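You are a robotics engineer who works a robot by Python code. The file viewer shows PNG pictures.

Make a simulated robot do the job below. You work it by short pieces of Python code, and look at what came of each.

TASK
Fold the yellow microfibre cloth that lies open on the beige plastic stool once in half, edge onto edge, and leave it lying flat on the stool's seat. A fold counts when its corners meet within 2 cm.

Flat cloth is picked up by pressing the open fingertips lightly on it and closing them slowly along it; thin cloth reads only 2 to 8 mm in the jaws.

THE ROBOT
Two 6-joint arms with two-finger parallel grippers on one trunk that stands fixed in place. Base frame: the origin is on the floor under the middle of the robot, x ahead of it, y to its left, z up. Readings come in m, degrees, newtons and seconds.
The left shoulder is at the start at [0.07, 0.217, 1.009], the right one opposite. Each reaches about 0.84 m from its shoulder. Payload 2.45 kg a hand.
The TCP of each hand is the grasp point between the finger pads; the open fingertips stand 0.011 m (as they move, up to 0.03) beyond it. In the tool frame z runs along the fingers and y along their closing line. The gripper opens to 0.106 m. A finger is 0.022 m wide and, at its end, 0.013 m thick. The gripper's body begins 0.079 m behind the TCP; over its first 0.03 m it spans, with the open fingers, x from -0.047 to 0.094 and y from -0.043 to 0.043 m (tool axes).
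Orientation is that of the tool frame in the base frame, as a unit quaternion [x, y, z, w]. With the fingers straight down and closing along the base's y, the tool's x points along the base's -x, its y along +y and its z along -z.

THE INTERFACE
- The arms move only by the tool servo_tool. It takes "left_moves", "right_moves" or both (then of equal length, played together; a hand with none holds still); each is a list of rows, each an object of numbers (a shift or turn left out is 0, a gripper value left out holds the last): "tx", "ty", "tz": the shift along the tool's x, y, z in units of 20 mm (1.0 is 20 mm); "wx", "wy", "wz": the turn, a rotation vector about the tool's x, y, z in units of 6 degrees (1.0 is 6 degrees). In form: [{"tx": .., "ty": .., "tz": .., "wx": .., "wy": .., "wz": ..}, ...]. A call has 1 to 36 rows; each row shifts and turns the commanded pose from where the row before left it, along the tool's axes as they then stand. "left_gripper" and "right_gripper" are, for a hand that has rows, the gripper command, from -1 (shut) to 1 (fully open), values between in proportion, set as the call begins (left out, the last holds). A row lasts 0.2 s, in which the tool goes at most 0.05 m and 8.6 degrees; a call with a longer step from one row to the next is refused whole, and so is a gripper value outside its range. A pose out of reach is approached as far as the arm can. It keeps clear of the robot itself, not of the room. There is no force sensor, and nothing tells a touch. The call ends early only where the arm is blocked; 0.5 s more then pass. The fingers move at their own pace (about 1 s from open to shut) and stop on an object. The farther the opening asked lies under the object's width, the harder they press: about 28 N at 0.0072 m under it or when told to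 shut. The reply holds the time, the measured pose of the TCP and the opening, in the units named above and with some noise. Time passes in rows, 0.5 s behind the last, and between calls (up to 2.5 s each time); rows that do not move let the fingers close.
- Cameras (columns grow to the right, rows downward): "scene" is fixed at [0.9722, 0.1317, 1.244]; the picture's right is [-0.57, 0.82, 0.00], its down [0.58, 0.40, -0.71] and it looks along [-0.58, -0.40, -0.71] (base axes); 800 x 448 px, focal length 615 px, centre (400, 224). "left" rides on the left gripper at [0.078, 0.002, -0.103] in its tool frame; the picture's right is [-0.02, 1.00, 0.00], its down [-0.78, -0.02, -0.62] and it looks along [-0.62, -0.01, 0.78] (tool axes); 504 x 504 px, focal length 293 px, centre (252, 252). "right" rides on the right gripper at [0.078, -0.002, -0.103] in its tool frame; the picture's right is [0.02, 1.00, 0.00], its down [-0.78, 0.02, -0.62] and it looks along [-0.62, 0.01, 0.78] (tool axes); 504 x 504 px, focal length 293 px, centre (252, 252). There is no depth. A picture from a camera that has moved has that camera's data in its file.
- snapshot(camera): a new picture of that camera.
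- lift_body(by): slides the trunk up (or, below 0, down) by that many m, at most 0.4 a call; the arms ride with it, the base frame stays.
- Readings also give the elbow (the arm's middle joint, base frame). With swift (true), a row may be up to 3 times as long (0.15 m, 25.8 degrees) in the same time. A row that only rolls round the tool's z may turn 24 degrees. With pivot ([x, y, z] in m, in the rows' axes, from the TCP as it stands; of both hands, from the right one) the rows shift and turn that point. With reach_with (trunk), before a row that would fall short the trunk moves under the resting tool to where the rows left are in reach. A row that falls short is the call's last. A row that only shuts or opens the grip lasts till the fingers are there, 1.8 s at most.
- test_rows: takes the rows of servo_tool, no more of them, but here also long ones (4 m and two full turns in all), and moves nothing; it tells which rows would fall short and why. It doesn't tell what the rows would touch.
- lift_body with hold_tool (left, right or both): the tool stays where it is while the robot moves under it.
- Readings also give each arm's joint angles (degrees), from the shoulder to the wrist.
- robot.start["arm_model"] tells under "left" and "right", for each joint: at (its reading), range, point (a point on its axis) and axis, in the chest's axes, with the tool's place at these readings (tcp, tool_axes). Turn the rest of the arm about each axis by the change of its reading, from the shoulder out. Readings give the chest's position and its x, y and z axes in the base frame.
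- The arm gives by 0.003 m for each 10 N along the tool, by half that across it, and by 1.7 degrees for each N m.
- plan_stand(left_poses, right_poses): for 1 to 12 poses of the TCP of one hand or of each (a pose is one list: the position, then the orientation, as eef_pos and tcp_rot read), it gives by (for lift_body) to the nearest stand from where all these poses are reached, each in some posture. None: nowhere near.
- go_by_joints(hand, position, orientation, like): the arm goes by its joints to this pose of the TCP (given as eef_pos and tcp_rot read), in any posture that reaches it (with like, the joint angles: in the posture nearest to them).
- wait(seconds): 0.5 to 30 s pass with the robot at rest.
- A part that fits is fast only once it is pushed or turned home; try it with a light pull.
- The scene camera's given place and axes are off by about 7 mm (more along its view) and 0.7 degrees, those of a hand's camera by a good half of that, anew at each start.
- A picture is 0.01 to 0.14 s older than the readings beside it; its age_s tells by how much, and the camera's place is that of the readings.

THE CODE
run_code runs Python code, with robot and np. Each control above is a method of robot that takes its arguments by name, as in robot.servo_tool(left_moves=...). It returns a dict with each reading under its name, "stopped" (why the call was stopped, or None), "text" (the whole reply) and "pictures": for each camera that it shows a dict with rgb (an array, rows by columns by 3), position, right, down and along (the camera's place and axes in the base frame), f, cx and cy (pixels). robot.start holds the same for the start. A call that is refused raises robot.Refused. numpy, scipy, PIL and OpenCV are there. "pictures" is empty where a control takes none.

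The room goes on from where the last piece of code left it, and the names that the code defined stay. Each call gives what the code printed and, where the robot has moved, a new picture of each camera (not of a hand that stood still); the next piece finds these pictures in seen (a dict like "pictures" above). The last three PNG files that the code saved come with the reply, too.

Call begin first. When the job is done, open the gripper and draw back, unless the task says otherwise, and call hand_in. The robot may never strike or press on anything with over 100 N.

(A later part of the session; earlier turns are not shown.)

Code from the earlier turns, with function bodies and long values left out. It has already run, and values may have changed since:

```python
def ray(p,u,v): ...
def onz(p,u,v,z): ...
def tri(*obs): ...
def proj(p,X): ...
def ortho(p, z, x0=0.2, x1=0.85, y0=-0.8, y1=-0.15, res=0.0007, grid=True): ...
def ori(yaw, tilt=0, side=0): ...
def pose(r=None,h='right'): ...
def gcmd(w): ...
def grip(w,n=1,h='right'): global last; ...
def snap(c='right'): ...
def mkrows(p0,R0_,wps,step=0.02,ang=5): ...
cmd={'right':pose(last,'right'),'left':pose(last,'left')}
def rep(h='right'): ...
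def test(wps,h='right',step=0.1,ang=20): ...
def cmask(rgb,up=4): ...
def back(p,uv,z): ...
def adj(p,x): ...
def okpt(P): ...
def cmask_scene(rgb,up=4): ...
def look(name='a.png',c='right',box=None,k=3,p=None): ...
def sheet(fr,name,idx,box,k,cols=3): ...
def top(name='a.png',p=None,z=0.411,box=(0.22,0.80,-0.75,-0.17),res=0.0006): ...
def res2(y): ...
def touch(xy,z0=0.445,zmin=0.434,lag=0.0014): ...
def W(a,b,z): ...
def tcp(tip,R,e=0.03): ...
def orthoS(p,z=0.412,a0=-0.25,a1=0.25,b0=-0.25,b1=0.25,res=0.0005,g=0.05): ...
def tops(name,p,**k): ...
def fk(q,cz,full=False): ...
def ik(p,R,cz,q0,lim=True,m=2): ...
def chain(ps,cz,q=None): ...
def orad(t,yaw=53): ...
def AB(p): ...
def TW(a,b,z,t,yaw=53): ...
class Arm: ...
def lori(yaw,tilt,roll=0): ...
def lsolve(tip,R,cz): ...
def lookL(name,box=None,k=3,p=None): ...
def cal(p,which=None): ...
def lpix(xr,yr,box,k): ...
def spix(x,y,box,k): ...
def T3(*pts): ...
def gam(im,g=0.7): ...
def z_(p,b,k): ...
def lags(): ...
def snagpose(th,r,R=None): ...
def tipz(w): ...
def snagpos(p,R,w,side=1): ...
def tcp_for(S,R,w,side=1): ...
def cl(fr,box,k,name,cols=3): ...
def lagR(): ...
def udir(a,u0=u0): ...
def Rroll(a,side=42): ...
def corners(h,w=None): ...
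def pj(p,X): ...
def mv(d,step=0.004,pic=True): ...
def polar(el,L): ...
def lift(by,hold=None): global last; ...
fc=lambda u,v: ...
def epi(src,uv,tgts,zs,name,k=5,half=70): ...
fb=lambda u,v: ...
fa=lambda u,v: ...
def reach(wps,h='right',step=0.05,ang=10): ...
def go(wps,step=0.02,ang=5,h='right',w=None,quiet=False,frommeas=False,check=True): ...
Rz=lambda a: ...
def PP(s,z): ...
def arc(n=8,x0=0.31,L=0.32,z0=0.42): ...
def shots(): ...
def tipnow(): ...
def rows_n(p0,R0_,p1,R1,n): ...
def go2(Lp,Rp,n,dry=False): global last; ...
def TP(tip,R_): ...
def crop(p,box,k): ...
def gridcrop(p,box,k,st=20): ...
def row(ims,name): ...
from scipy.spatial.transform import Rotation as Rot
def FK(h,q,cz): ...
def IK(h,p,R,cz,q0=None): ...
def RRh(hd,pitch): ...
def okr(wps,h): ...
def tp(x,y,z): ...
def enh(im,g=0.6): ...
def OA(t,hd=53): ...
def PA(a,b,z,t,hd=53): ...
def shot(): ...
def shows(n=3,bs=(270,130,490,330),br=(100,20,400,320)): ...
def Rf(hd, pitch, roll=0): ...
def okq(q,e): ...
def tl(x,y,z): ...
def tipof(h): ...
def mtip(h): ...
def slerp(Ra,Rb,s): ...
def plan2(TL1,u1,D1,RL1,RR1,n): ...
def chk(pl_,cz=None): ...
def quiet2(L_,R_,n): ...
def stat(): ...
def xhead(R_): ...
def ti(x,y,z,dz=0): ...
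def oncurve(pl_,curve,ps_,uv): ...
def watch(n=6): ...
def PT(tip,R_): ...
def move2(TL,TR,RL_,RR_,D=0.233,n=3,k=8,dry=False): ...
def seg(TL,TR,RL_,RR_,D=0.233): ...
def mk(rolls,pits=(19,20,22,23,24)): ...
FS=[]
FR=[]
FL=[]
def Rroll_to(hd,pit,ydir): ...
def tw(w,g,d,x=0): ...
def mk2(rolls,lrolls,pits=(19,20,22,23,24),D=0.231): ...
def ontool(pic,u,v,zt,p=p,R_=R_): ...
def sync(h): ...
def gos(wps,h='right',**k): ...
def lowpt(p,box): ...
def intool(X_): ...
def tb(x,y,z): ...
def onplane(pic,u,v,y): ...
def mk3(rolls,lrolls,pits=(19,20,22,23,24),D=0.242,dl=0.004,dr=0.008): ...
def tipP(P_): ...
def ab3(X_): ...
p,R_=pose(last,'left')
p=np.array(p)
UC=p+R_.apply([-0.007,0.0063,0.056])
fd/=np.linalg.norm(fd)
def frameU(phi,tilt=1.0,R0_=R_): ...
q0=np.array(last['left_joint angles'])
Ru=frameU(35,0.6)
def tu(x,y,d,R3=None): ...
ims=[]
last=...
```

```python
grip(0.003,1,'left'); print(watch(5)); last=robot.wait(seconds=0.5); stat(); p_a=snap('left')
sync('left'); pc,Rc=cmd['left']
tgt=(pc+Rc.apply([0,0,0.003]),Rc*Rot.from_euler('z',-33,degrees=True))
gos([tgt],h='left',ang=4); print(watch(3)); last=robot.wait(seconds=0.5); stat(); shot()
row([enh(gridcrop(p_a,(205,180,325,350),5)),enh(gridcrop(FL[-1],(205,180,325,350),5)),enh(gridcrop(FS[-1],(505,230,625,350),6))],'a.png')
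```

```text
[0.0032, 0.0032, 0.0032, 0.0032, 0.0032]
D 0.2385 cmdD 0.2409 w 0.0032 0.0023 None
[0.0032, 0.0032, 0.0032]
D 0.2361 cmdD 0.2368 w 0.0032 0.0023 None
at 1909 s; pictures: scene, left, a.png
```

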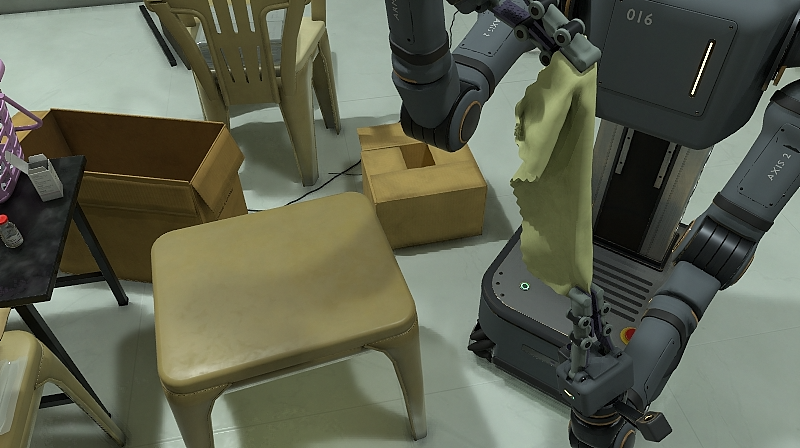

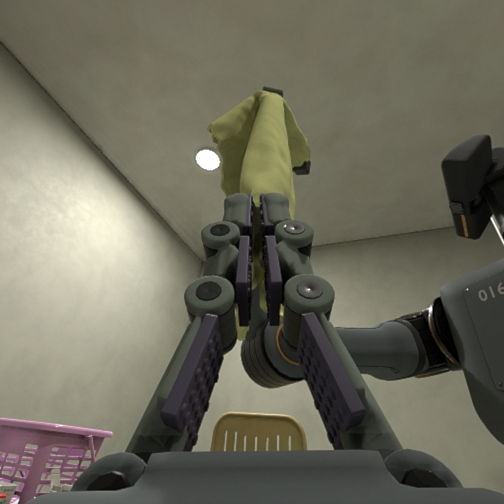

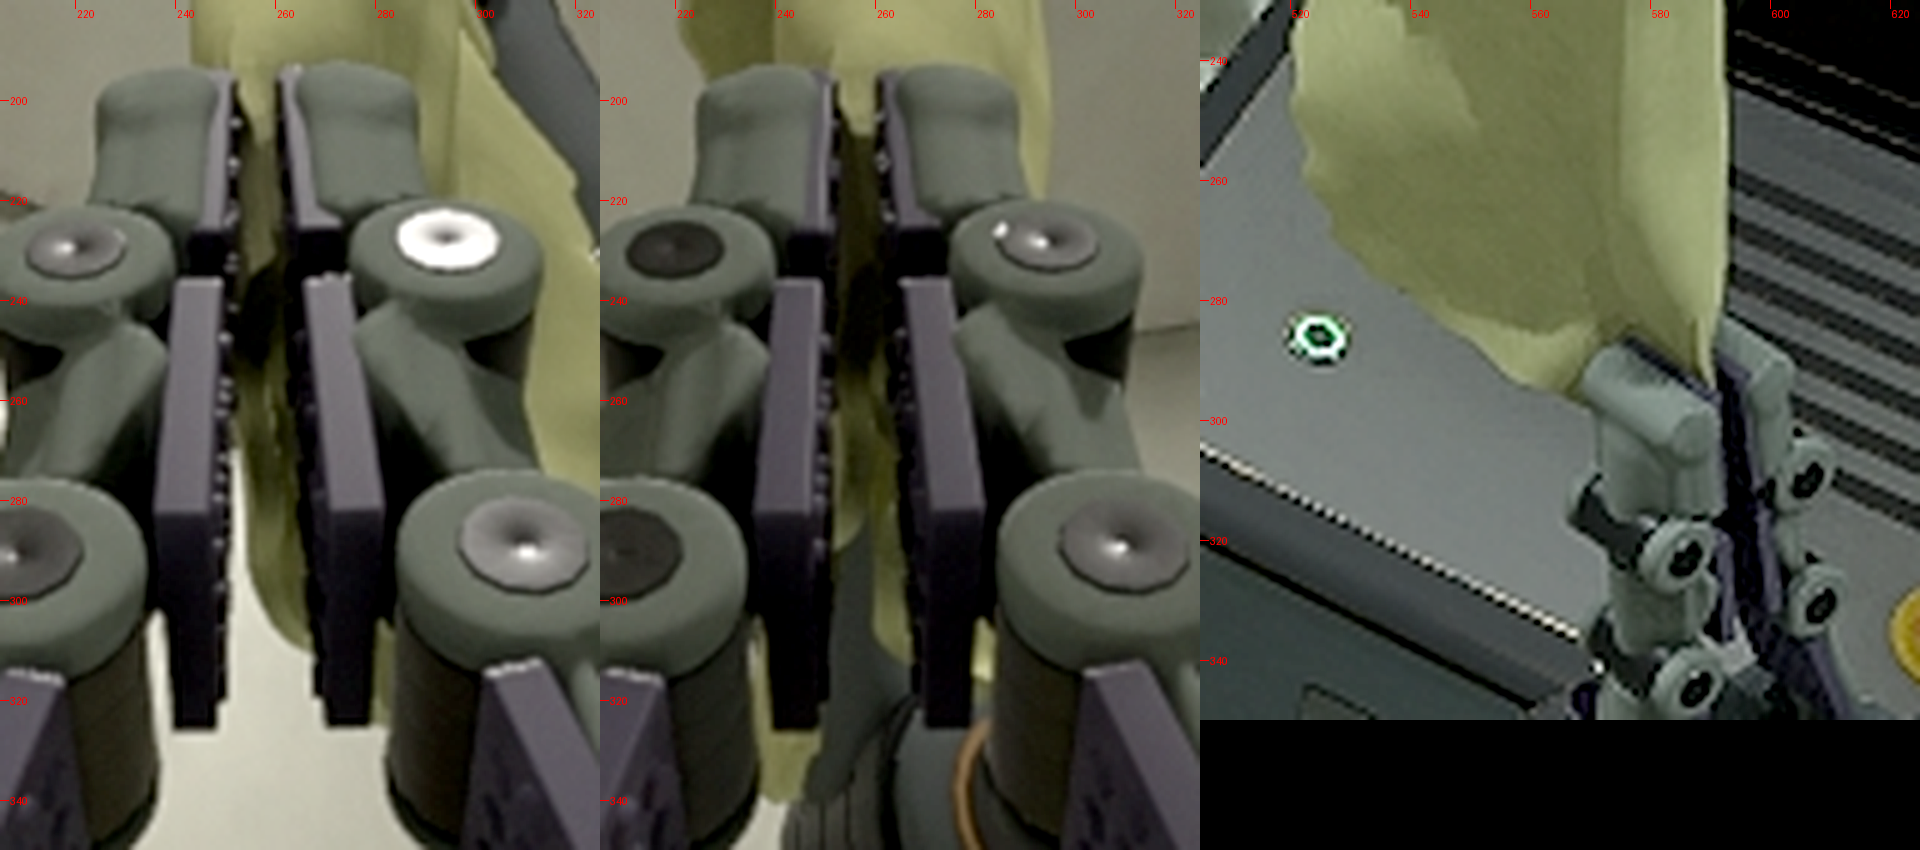

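```python
sync('left'); sync('right'); stat()
PL=plan2([0.49,-0.02,0.64],[-0.05,-1,0],0.235,Rf(-88,5,-5),Rf(84,10,-80),6)
chk(PL)
for L_,R2_ in PL:
    quiet2(L_,R2_,9); stat()
    if abs(last['left_gripper_width']-0.0032)>0.0007: break
last=robot.wait(seconds=1); shot()
row([enh(gridcrop(FS[-1],(330,170,570,370),5))],'a.png')
row([enh(gridcrop(FL[-1],(200,150,320,370),5)),enh(gridcrop(FR[-1],(180,40,320,160),7))],'b.png')
```

```text
D 0.2361 cmdD 0.2361 w 0.0032 0.0023 None
True [ 23.  -5.   0.  60. 144. -98. 106.] True [  61.   15.    0.  102.   89. -107.   79.]
True [ 21.  -2.   0.  65. 135. -95. 106.] True [ 50.  31.   0. 105. 104. -97.  71.]
True [ 19.   1.   0.  73. 125. -93. 106.] True [ 36.  47.   0. 104. 118. -88.  56.]
True [ 17.   3.   0.  81. 114. -90. 109.] True [ 22.  57.   0. 100. 129. -83.  39.]
True [ 16.   4.   0.  89. 101. -88. 113.] True [ 13.  57.   0.  93. 133. -85.  26.]
True [ 14.   2.   0.  98.  86. -90. 118.] True [ 11.  50.   0.  83. 130. -90.  16.]
D 0.2344 cmdD 0.2359 w 0.0032 0.0023 None
D 0.2359 cmdD 0.2357 w 0.0032 0.0023 None
D 0.2351 cmdD 0.2355 w 0.0032 0.0023 None
D 0.236 cmdD 0.2354 w 0.0032 0.0023 None
D 0.237 cmdD 0.2352 w 0.0032 0.0023 None
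D 0.2358 cmdD 0.235 w 0.0032 0.0023 None
at 1926 s; pictures: scene, right, left, a.png, b.png
```

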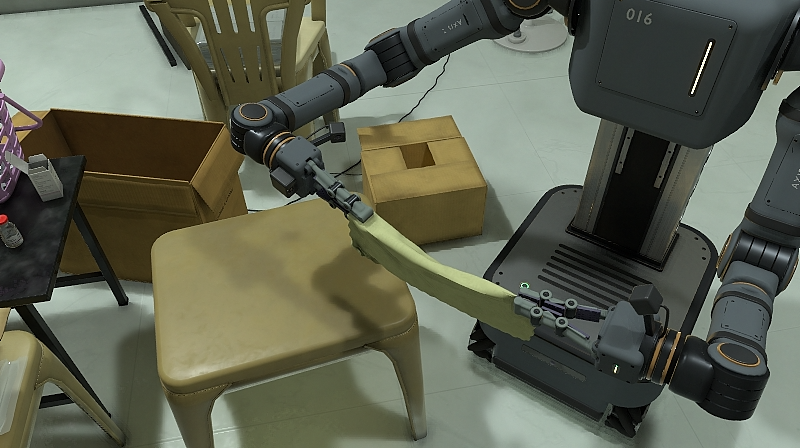

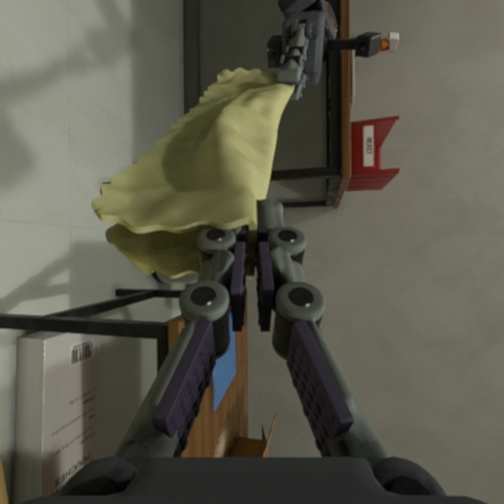

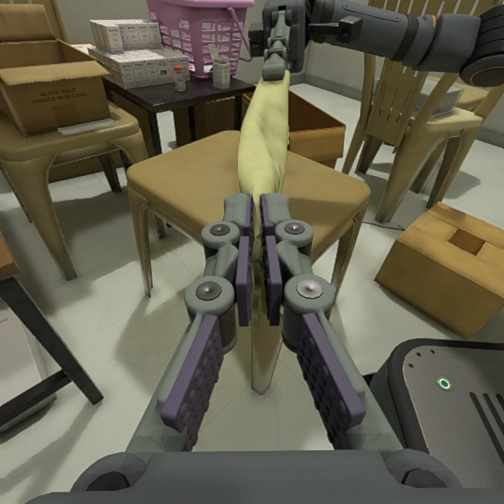

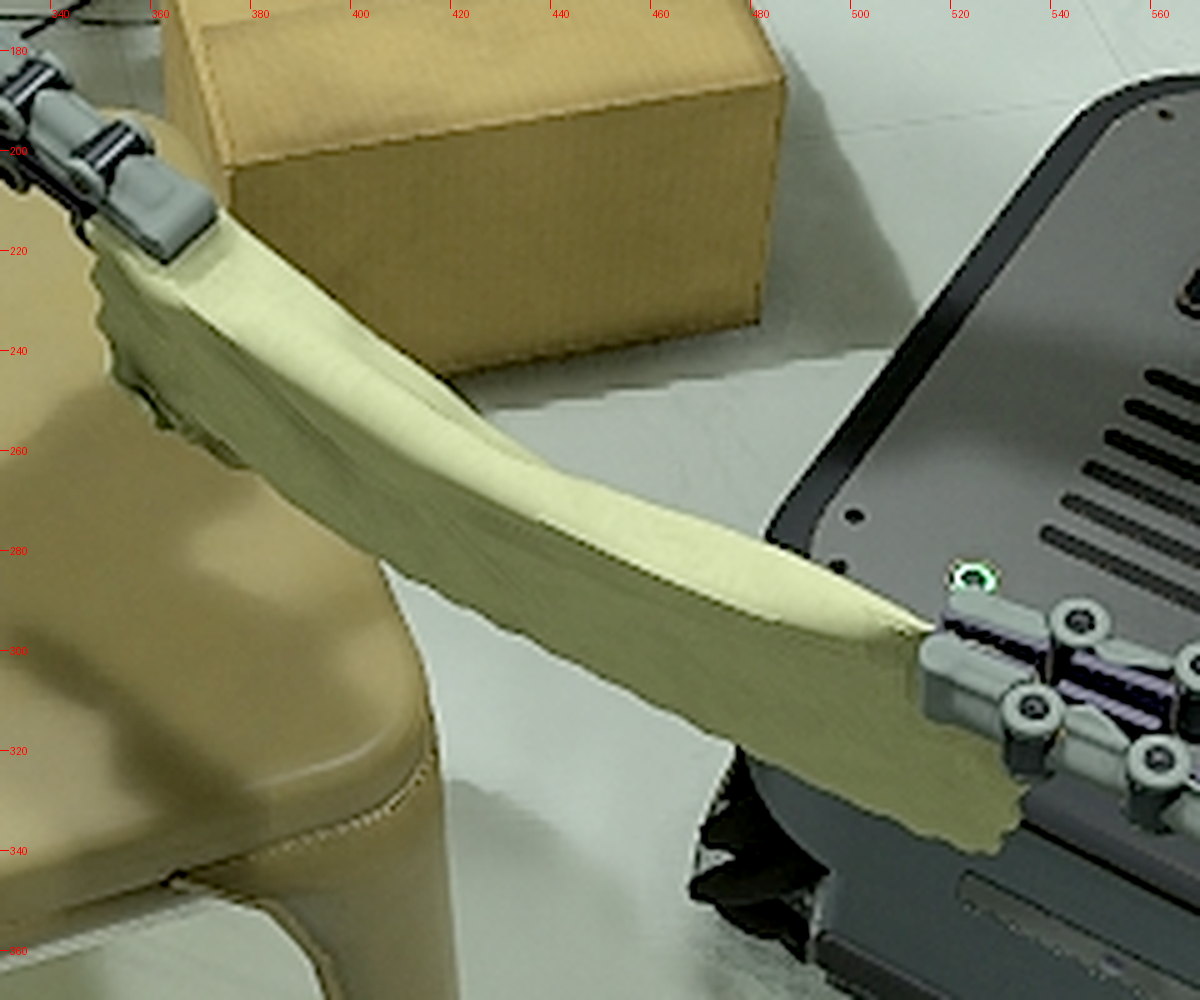

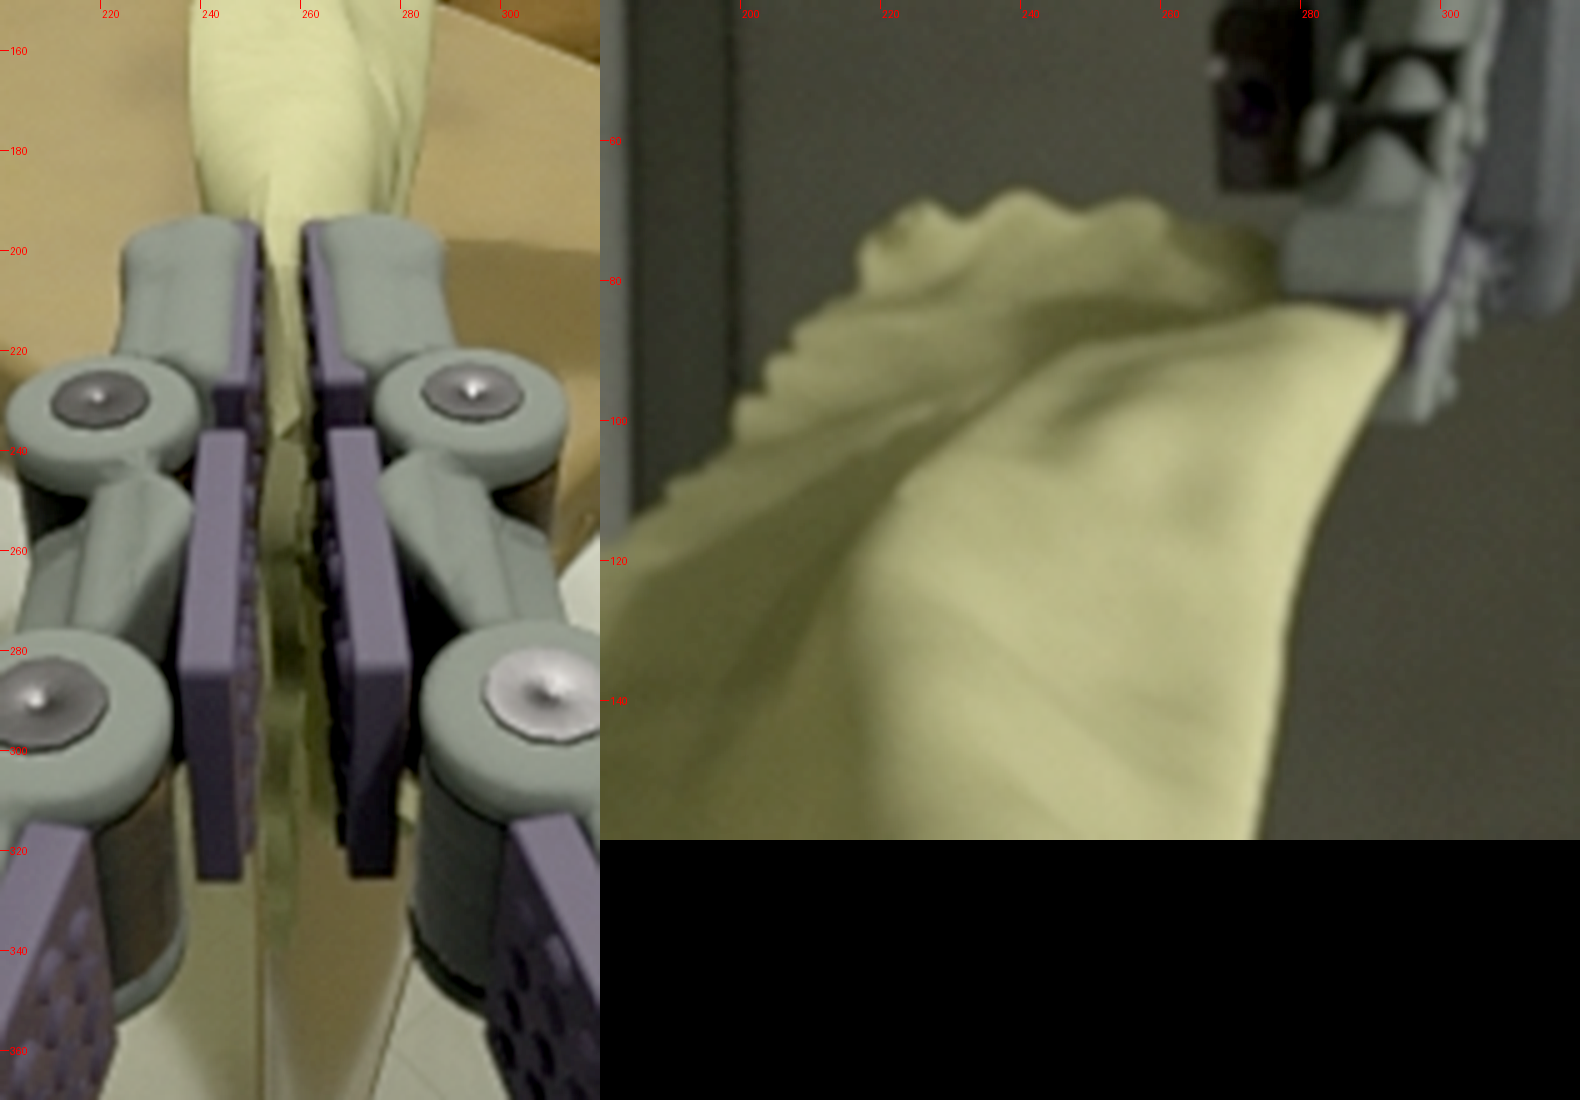

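```python
pl=FL[-1]; ps=cal(FS[-1],'scene'); pr=cal(FR[-1],'right'); p,R_=pose(last,'left'); p=np.array(p)
for n,obs in [('K4',[(pl,256,340),(ps,529,340)]),('K3',[(pl,283,315),(pr,218,78)]),('K3b',[(pl,283,312),(pr,225,69)])]:
    X_,r=tri(*obs); print(n,X_.round(4),intool(X_),round(r[0]*1000,1))
print(onplane(pr,218,78,0.010),onplane(pr,208,87,0.006),onplane(pr,203,93,0.006),onplane(pr,294,85,0.0))
print(onplane(ps,529,340,-0.001),onplane(ps,516,337,-0.001))
lift(0.832-last['chest position'][2]); sync('left'); sync('right'); stat()
LAY3=mk3([-118,-112,-95,-72,-45],[-8,-15,-40,-60,-78],D=0.236)
mid=plan2(tipP(LAY3[0][0]),tipP(LAY3[0][1])-tipP(LAY3[0][0]),0.236,LAY3[0][0][1],LAY3[0][1][1],2)
for q_ in mid+[LAY3[1]]:
    quiet2(*q_,9); stat()
shot()
row([gridcrop(FS[-1],(280,170,580,390),4)],'a.png')
```

```text
K4 [0.4787 0.0029 0.5488] [-92.1   1.7  14.7] 1.3
K3 [ 0.47   -0.0079  0.5652] [-75.7  12.2  23.6] 7.4
K3b [ 0.4675 -0.0033  0.5737] [-67.9  15.2  18.2] 3.5
[-69.0232  10.      41.0363] [-76.4807   6.      54.6289] [-76.3117   6.      70.7209] [10.637   0.     34.1528]
[-85.7674  -1.      14.2588] [-91.5192  -1.      32.9541]
lifted -0.0121 None
left pos [0.4886 0.0112 0.6288] err [-0.357   1.3324 -1.7147] rot err [0.  0.1 0.1] w 0.0032 J [14.0, 2.2, 0.0, 98.7, 86.8, -89.7, 117.7] elb [0.1692, 0.2276, 0.5518] chest 0.8332 stop None
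right pos [ 0.475  -0.2848  0.6327] err [-0.1764 -0.7108 -0.4094] rot err [-0.5 -0.2 -0.3] w 0.0023 J [9.5, 51.7, 0.0, 84.9, 130.5, -88.9, 16.1] elb [0.1266, -0.4503, 0.6589] chest 0.8332 stop None
D 0.2371 cmdD 0.2371 w 0.0032 0.0023 None
D 0.2364 cmdD 0.2365 w 0.0032 0.0023 None
D 0.2354 cmdD 0.236 w 0.0032 0.0023 None
D 0.2348 cmdD 0.236 w 0.0032 0.0023 None
at 1934 s; pictures: scene, right, left, a.png
```

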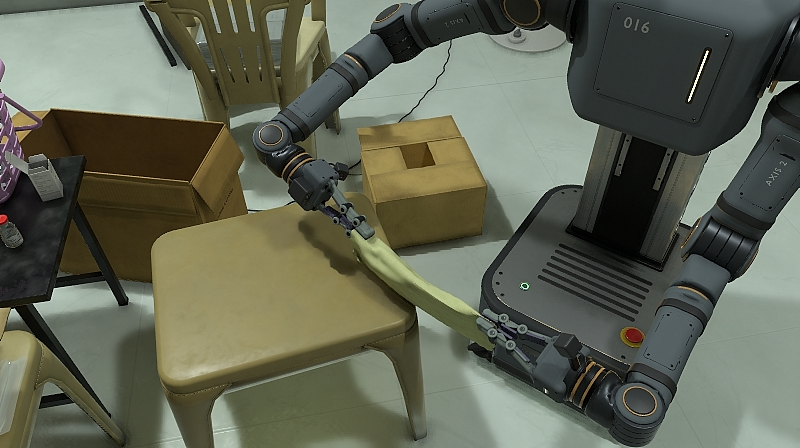

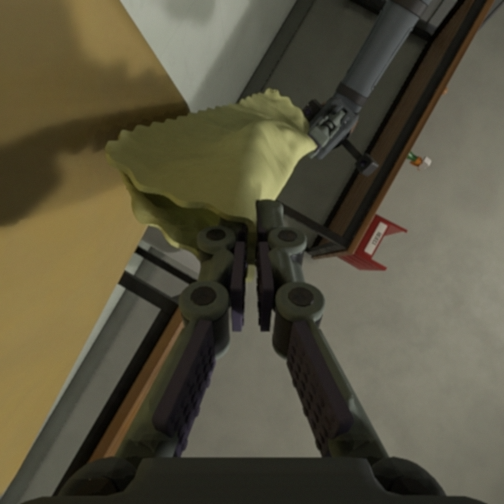

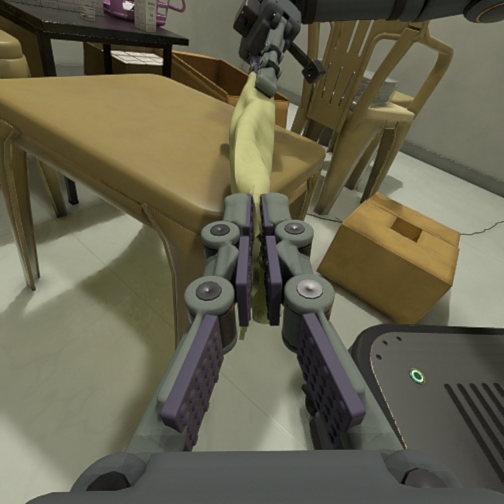

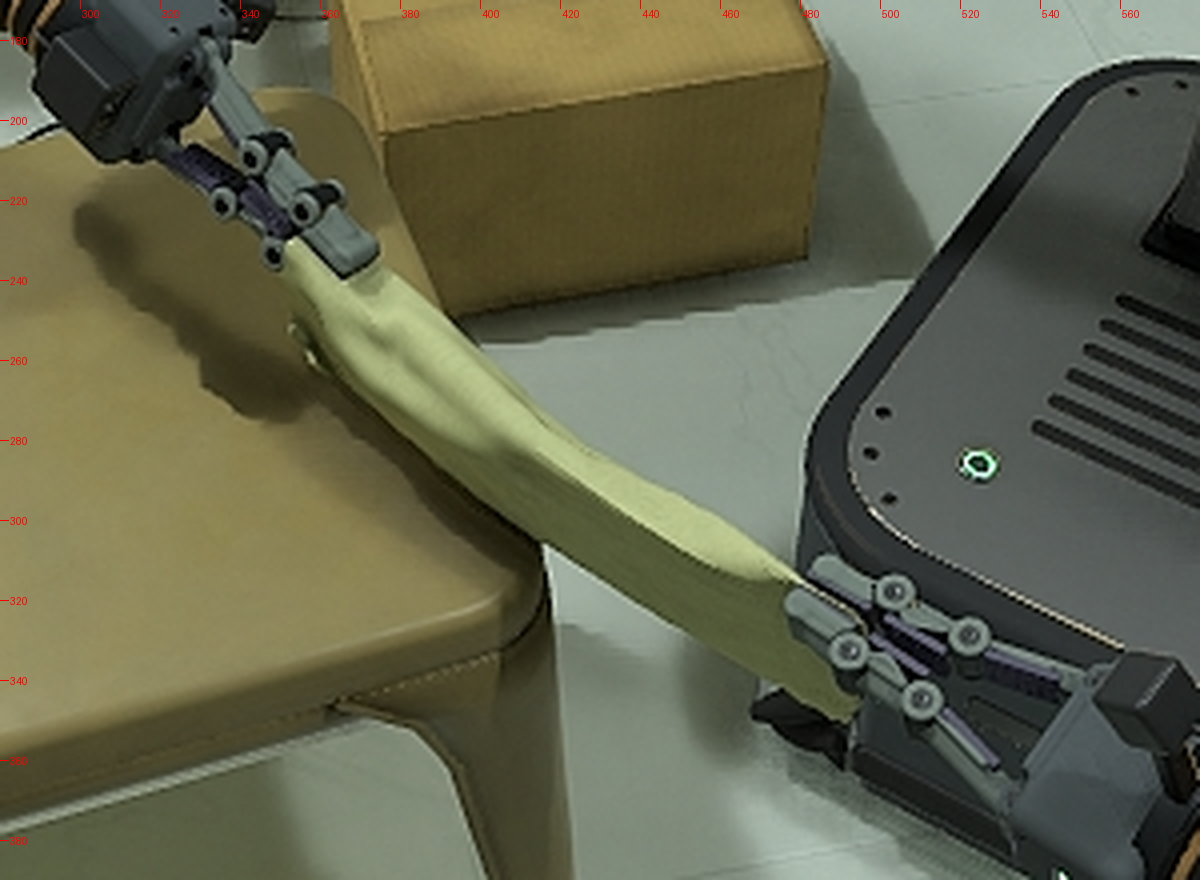

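```python
LAY3=mk3([-118,-112,-95,-72,-45],[-8,-15,-40,-60,-78],D=0.238)
ims=[]
for k in (2,3,4):
    quiet2(*LAY3[k],10); stat(); shot(); ims.append(gridcrop(FS[-1],(290,230,490,400),3))
    if abs(last['left_gripper_width']-0.0032)>0.0007: break
print(mtip('left'),mtip('right'))
row(ims,'a.png')
row([gridcrop(FL[-1],(120,30,400,360),3),gridcrop(FR[-1],(70,0,370,330),3)],'b.png')
```

```text
D 0.2361 cmdD 0.238 w 0.0032 0.0023 None
D 0.2377 cmdD 0.238 w 0.0032 0.0023 None
D 0.237 cmdD 0.238 w 0.0032 0.0023 None
[ 0.4994 -0.1109  0.4324] [ 0.488  -0.3474  0.4413]
at 1943 s; pictures: scene, right, left, a.png, b.png
```

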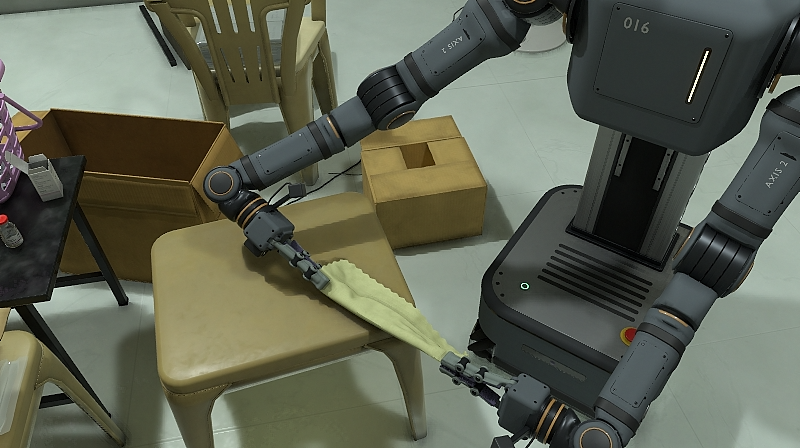

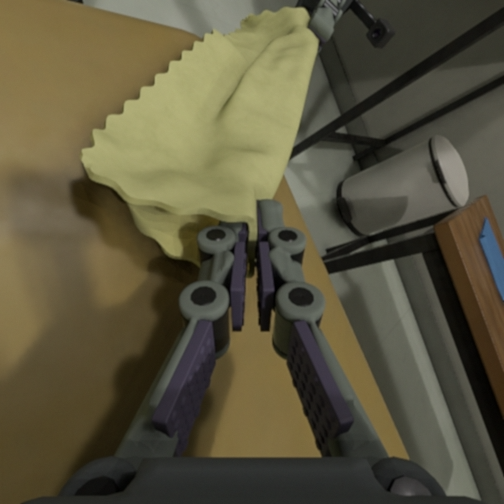

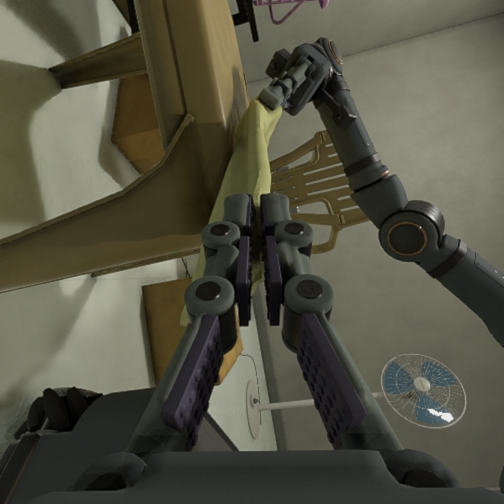

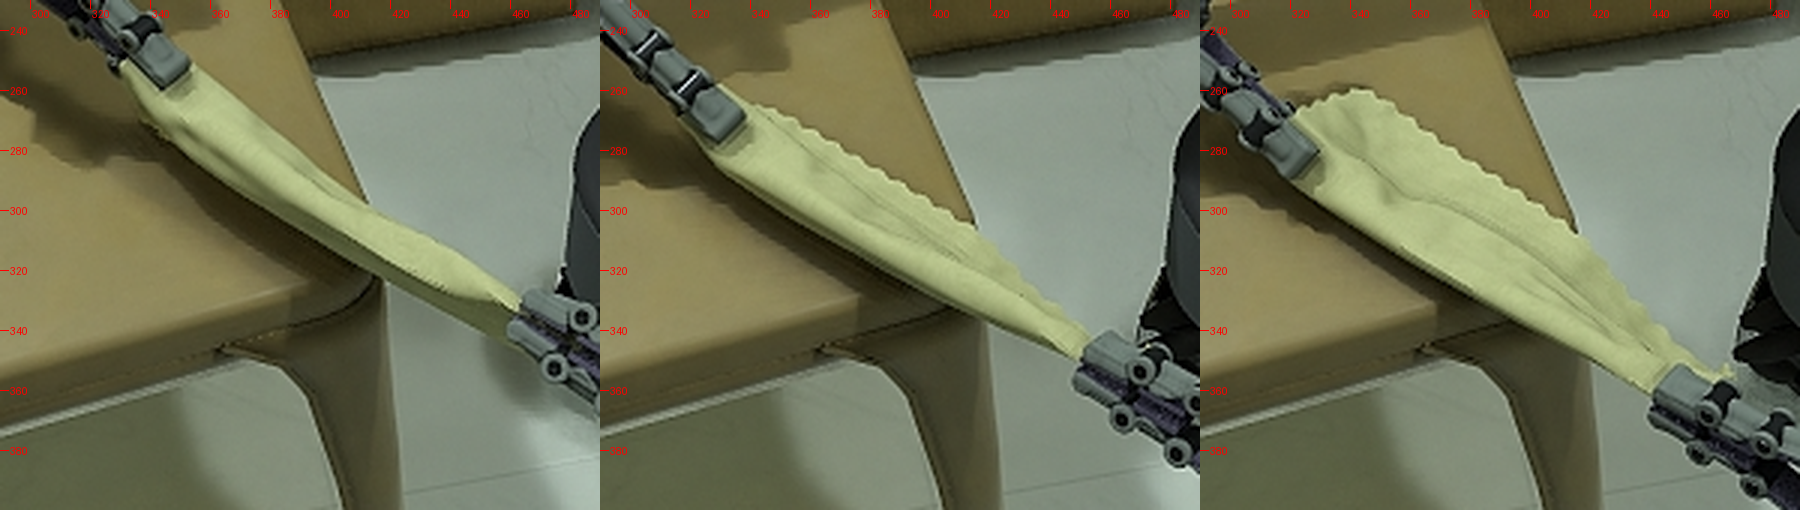

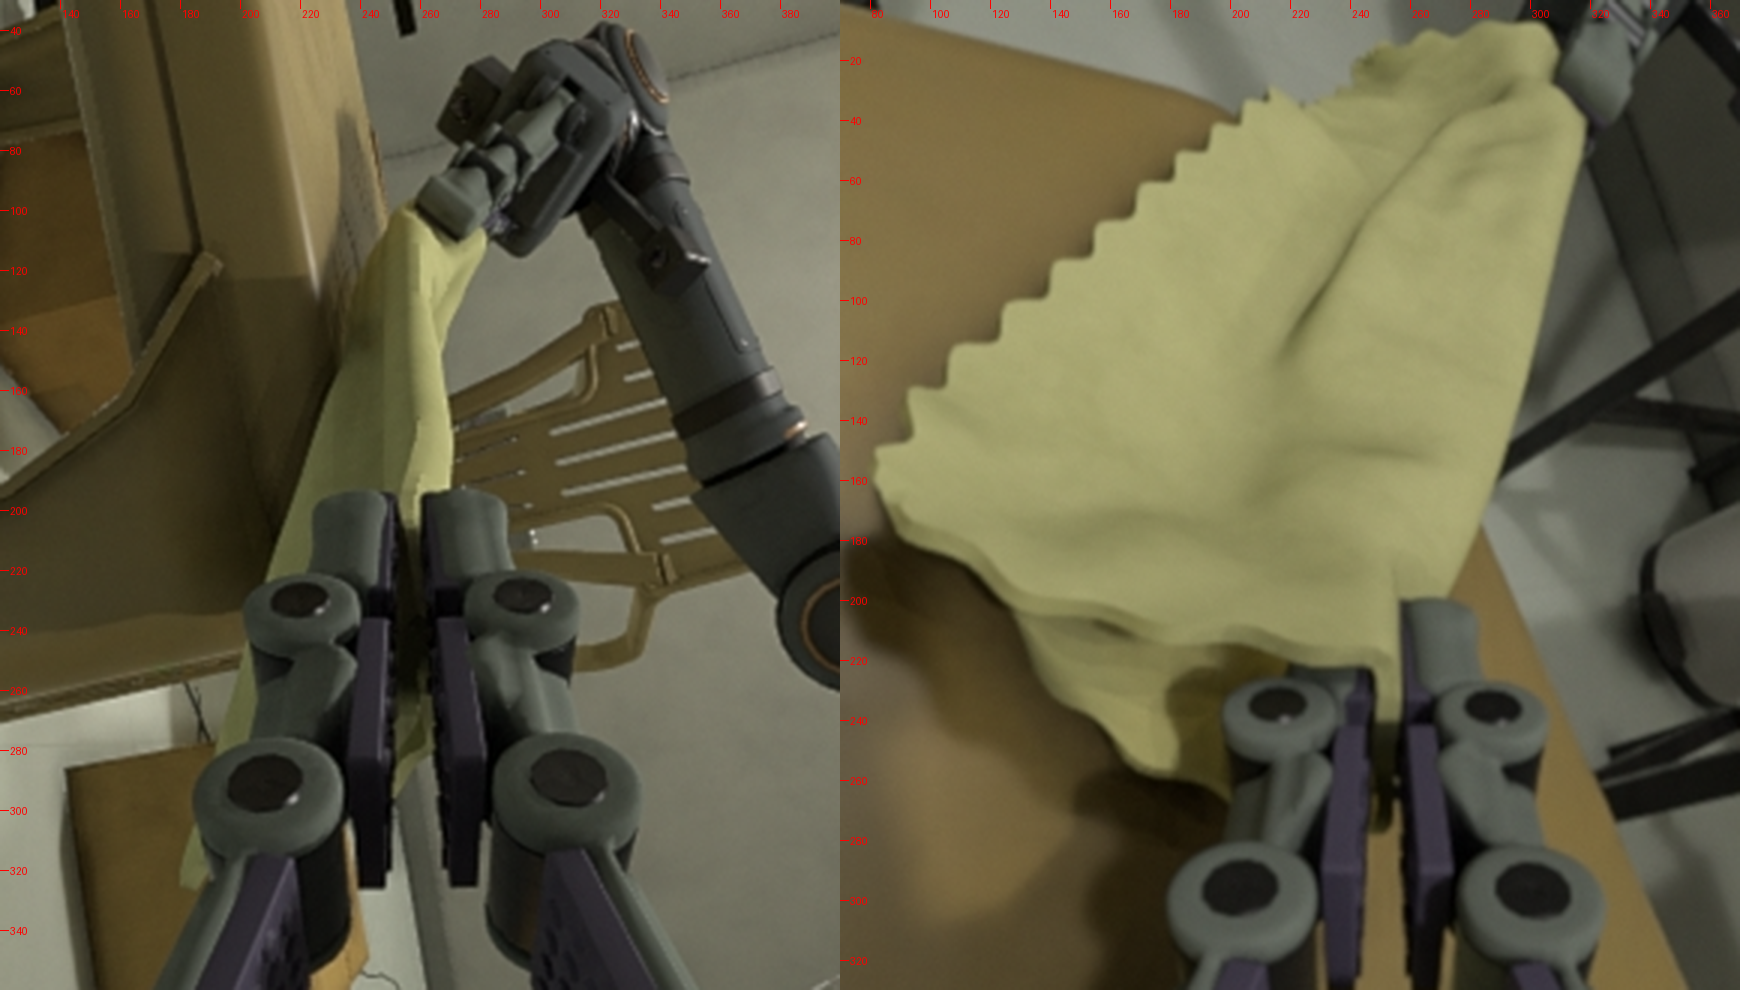

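```python
grip(0.012,1,'left')
RL5=cmd['left'][1]
quiet2(PT(tipof('left')+np.array([0.0,0.036,-0.008]),RL5),PT((0.486,-0.368,0.441),Rf(82,24,-45)),8); stat()
s0=snap('scene')
quiet2(PT((0.505,-0.03,0.48),Rf(-93,5,-40)),PT((0.483,-0.414,0.442),Rf(74,23,-45)),12); stat()
gos([PT((0.52,-0.04,0.55),Rf(-95,10,0))],h='left')
lift(-0.03,'right'); sync('right'); sync('left'); print(mtip('right'))
gos([PT(W(-0.04,-0.02,.442),Rf(66,22,-45)),PT(W(-0.035,-0.06,.442),Rf(60,21,-45))],step=0.006,ang=2)
s1=snap('scene')
gos([PT(W(-0.03,-0.095,.441),Rf(57,21,-45)),PT(W(-0.03,-0.117,0.440),Rf(55,21,-45))],step=0.006,ang=2); stat()
print(mtip('right'),AB(mtip('right')))
gos([PT((0.52,-0.075,0.50),Rf(-95,10,0))],h='left')
shot()
row([gridcrop(s0,(280,230,440,400),3),gridcrop(s1,(260,190,420,400),3),gridcrop(FS[-1],(260,190,420,400),3)],'a.png')
row([enh(gridcrop(FL[-1],(150,70,310,180),7)),enh(gridcrop(FS[-1],(280,290,365,355),10))],'b.png')
```

```text
D 0.2935 cmdD 0.2937 w 0.0121 0.0023 None
D 0.3832 cmdD 0.3865 w 0.0121 0.0023 None
lifted -0.028699999999999948 None
left pos [ 0.5229 -0.0114  0.5258] err [ 0.3251 -0.8318 -0.7094] rot err [ 0.1 -0.3  0. ] w 0.0121 J [23.8, -2.1, 0.0, 75.1, 78.7, -96.0, 97.6] elb [0.2165, 0.2092, 0.5449] chest 0.8051 stop None
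right pos [ 0.4747 -0.4416  0.4531] err [-0.6882 -1.0546 -0.6219] rot err [0.2 0.2 0.2] w 0.0023 J [24.2, 47.1, 0.0, 39.0, 105.8, -102.6, 24.9] elb [0.1778, -0.4321, 0.6319] chest 0.8051 stop None
[ 0.4822 -0.415   0.4415]
D 0.5059 cmdD 0.5081 w 0.0121 0.0023 None
[ 0.4117 -0.5283  0.4395] [-0.0304 -0.1147]
at 1960 s; pictures: scene, right, left, a.png, b.png
```

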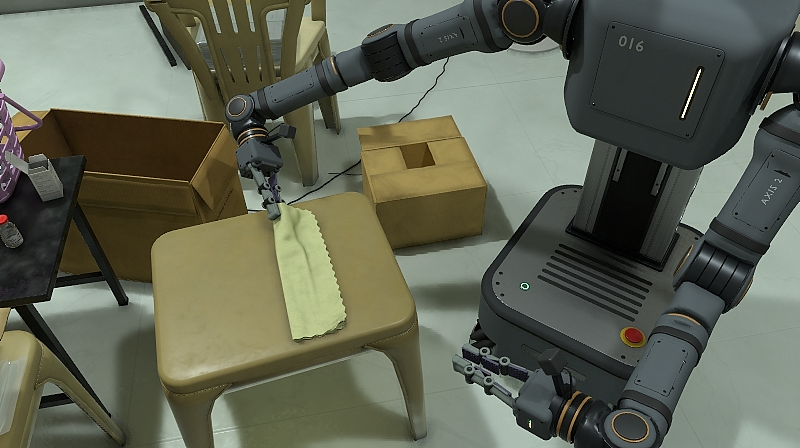

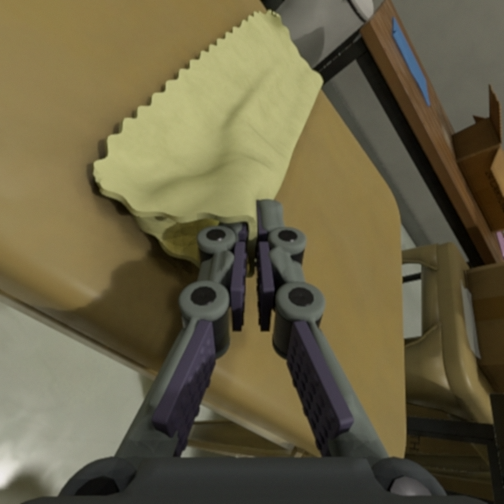

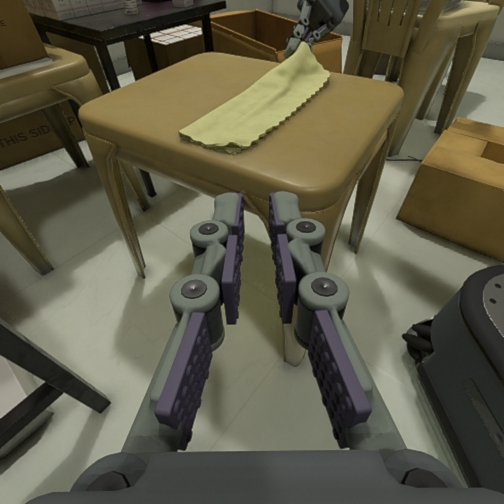

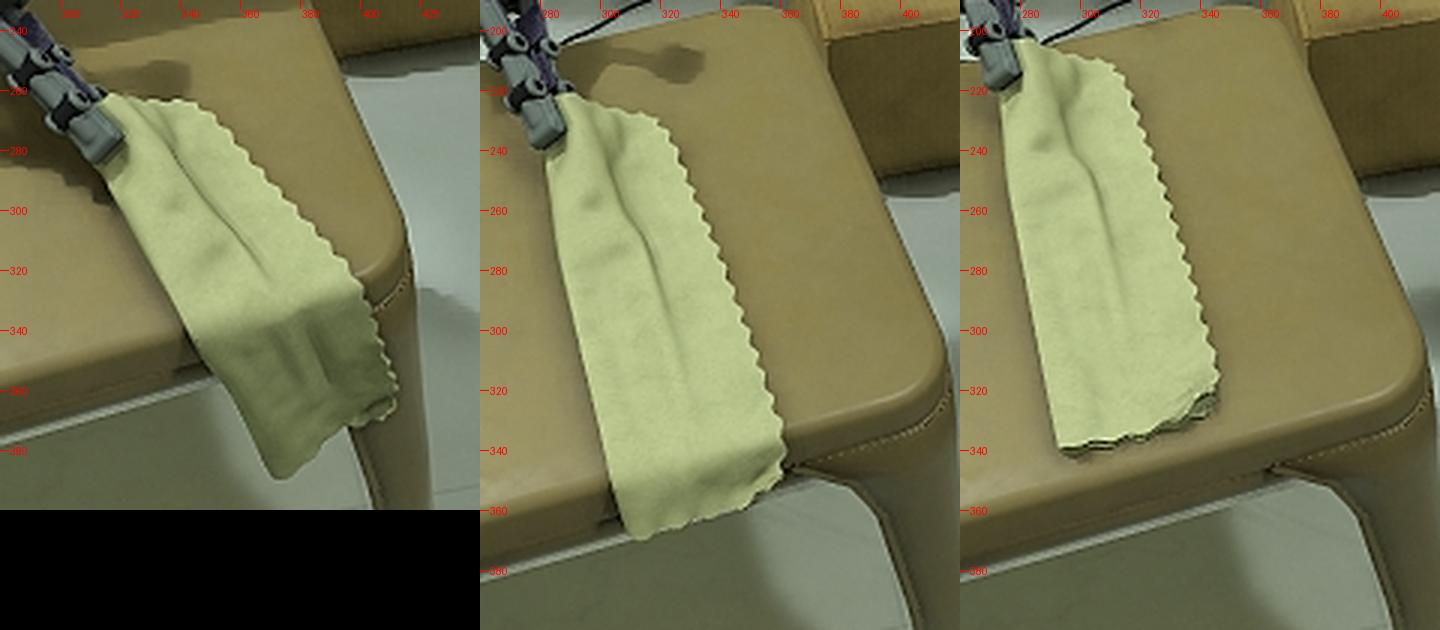

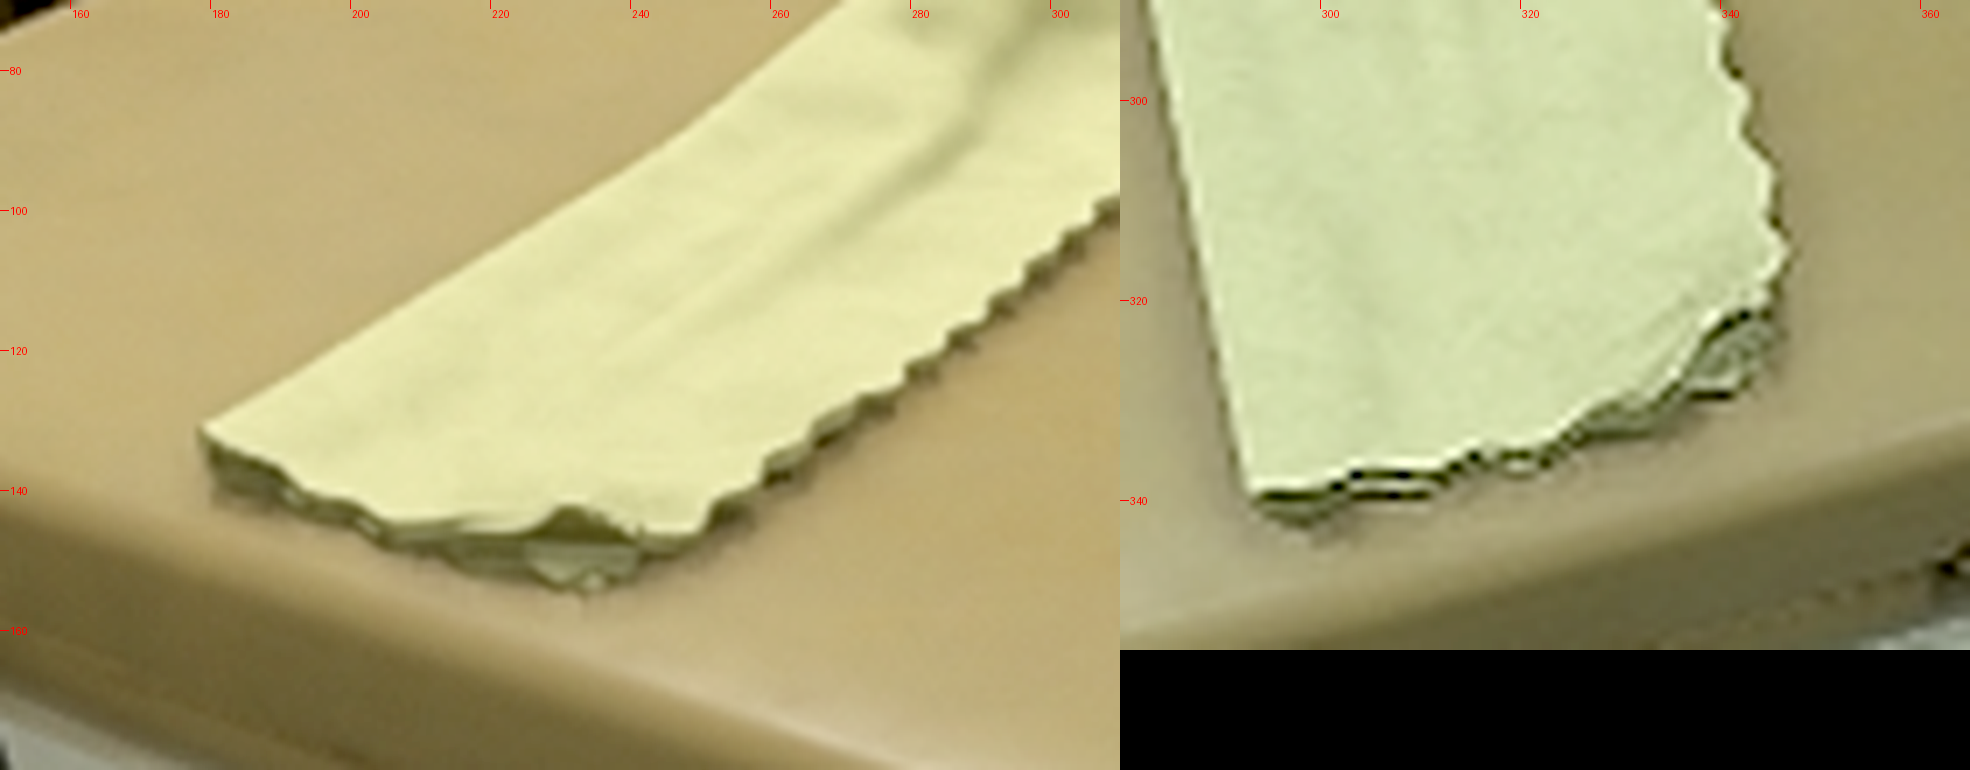

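```python
p1=FL[-1]; ps=cal(FS[-1],'scene'); pr=cal(FR[-1],'right')
for n,a,b in [('fold',(179,131),(293,339)),('K3 lip',(232,142),(341,321.5)),('K3 corner',(238,145),(345,320.5)),('K4 tip',(233,154),(341,329.5)),('K4',(240,151),(344.5,326))]:
    X_,r=tri((p1,*a),(ps,*b)); print(n,ab3(X_),round(r[0]*1000,1))
row([enh(gridcrop(FR[-1],(70,100,290,300),7))],'a.png')
row([enh(gridcrop(FL[-1],(270,30,350,110),10)),enh(gridcrop(FS[-1],(255,185,335,265),10))],'b.png')
```

```text
fold [  1. 145. 419.] 1.4
K3 lip [-81. 140. 423.] 1.2
K3 corner [-88. 138. 420.] 1.2
K4 tip [-80. 141. 405.] 3.1
K4 [-87. 138. 409.] 4.2
at 1960 s; pictures: a.png, b.png
```

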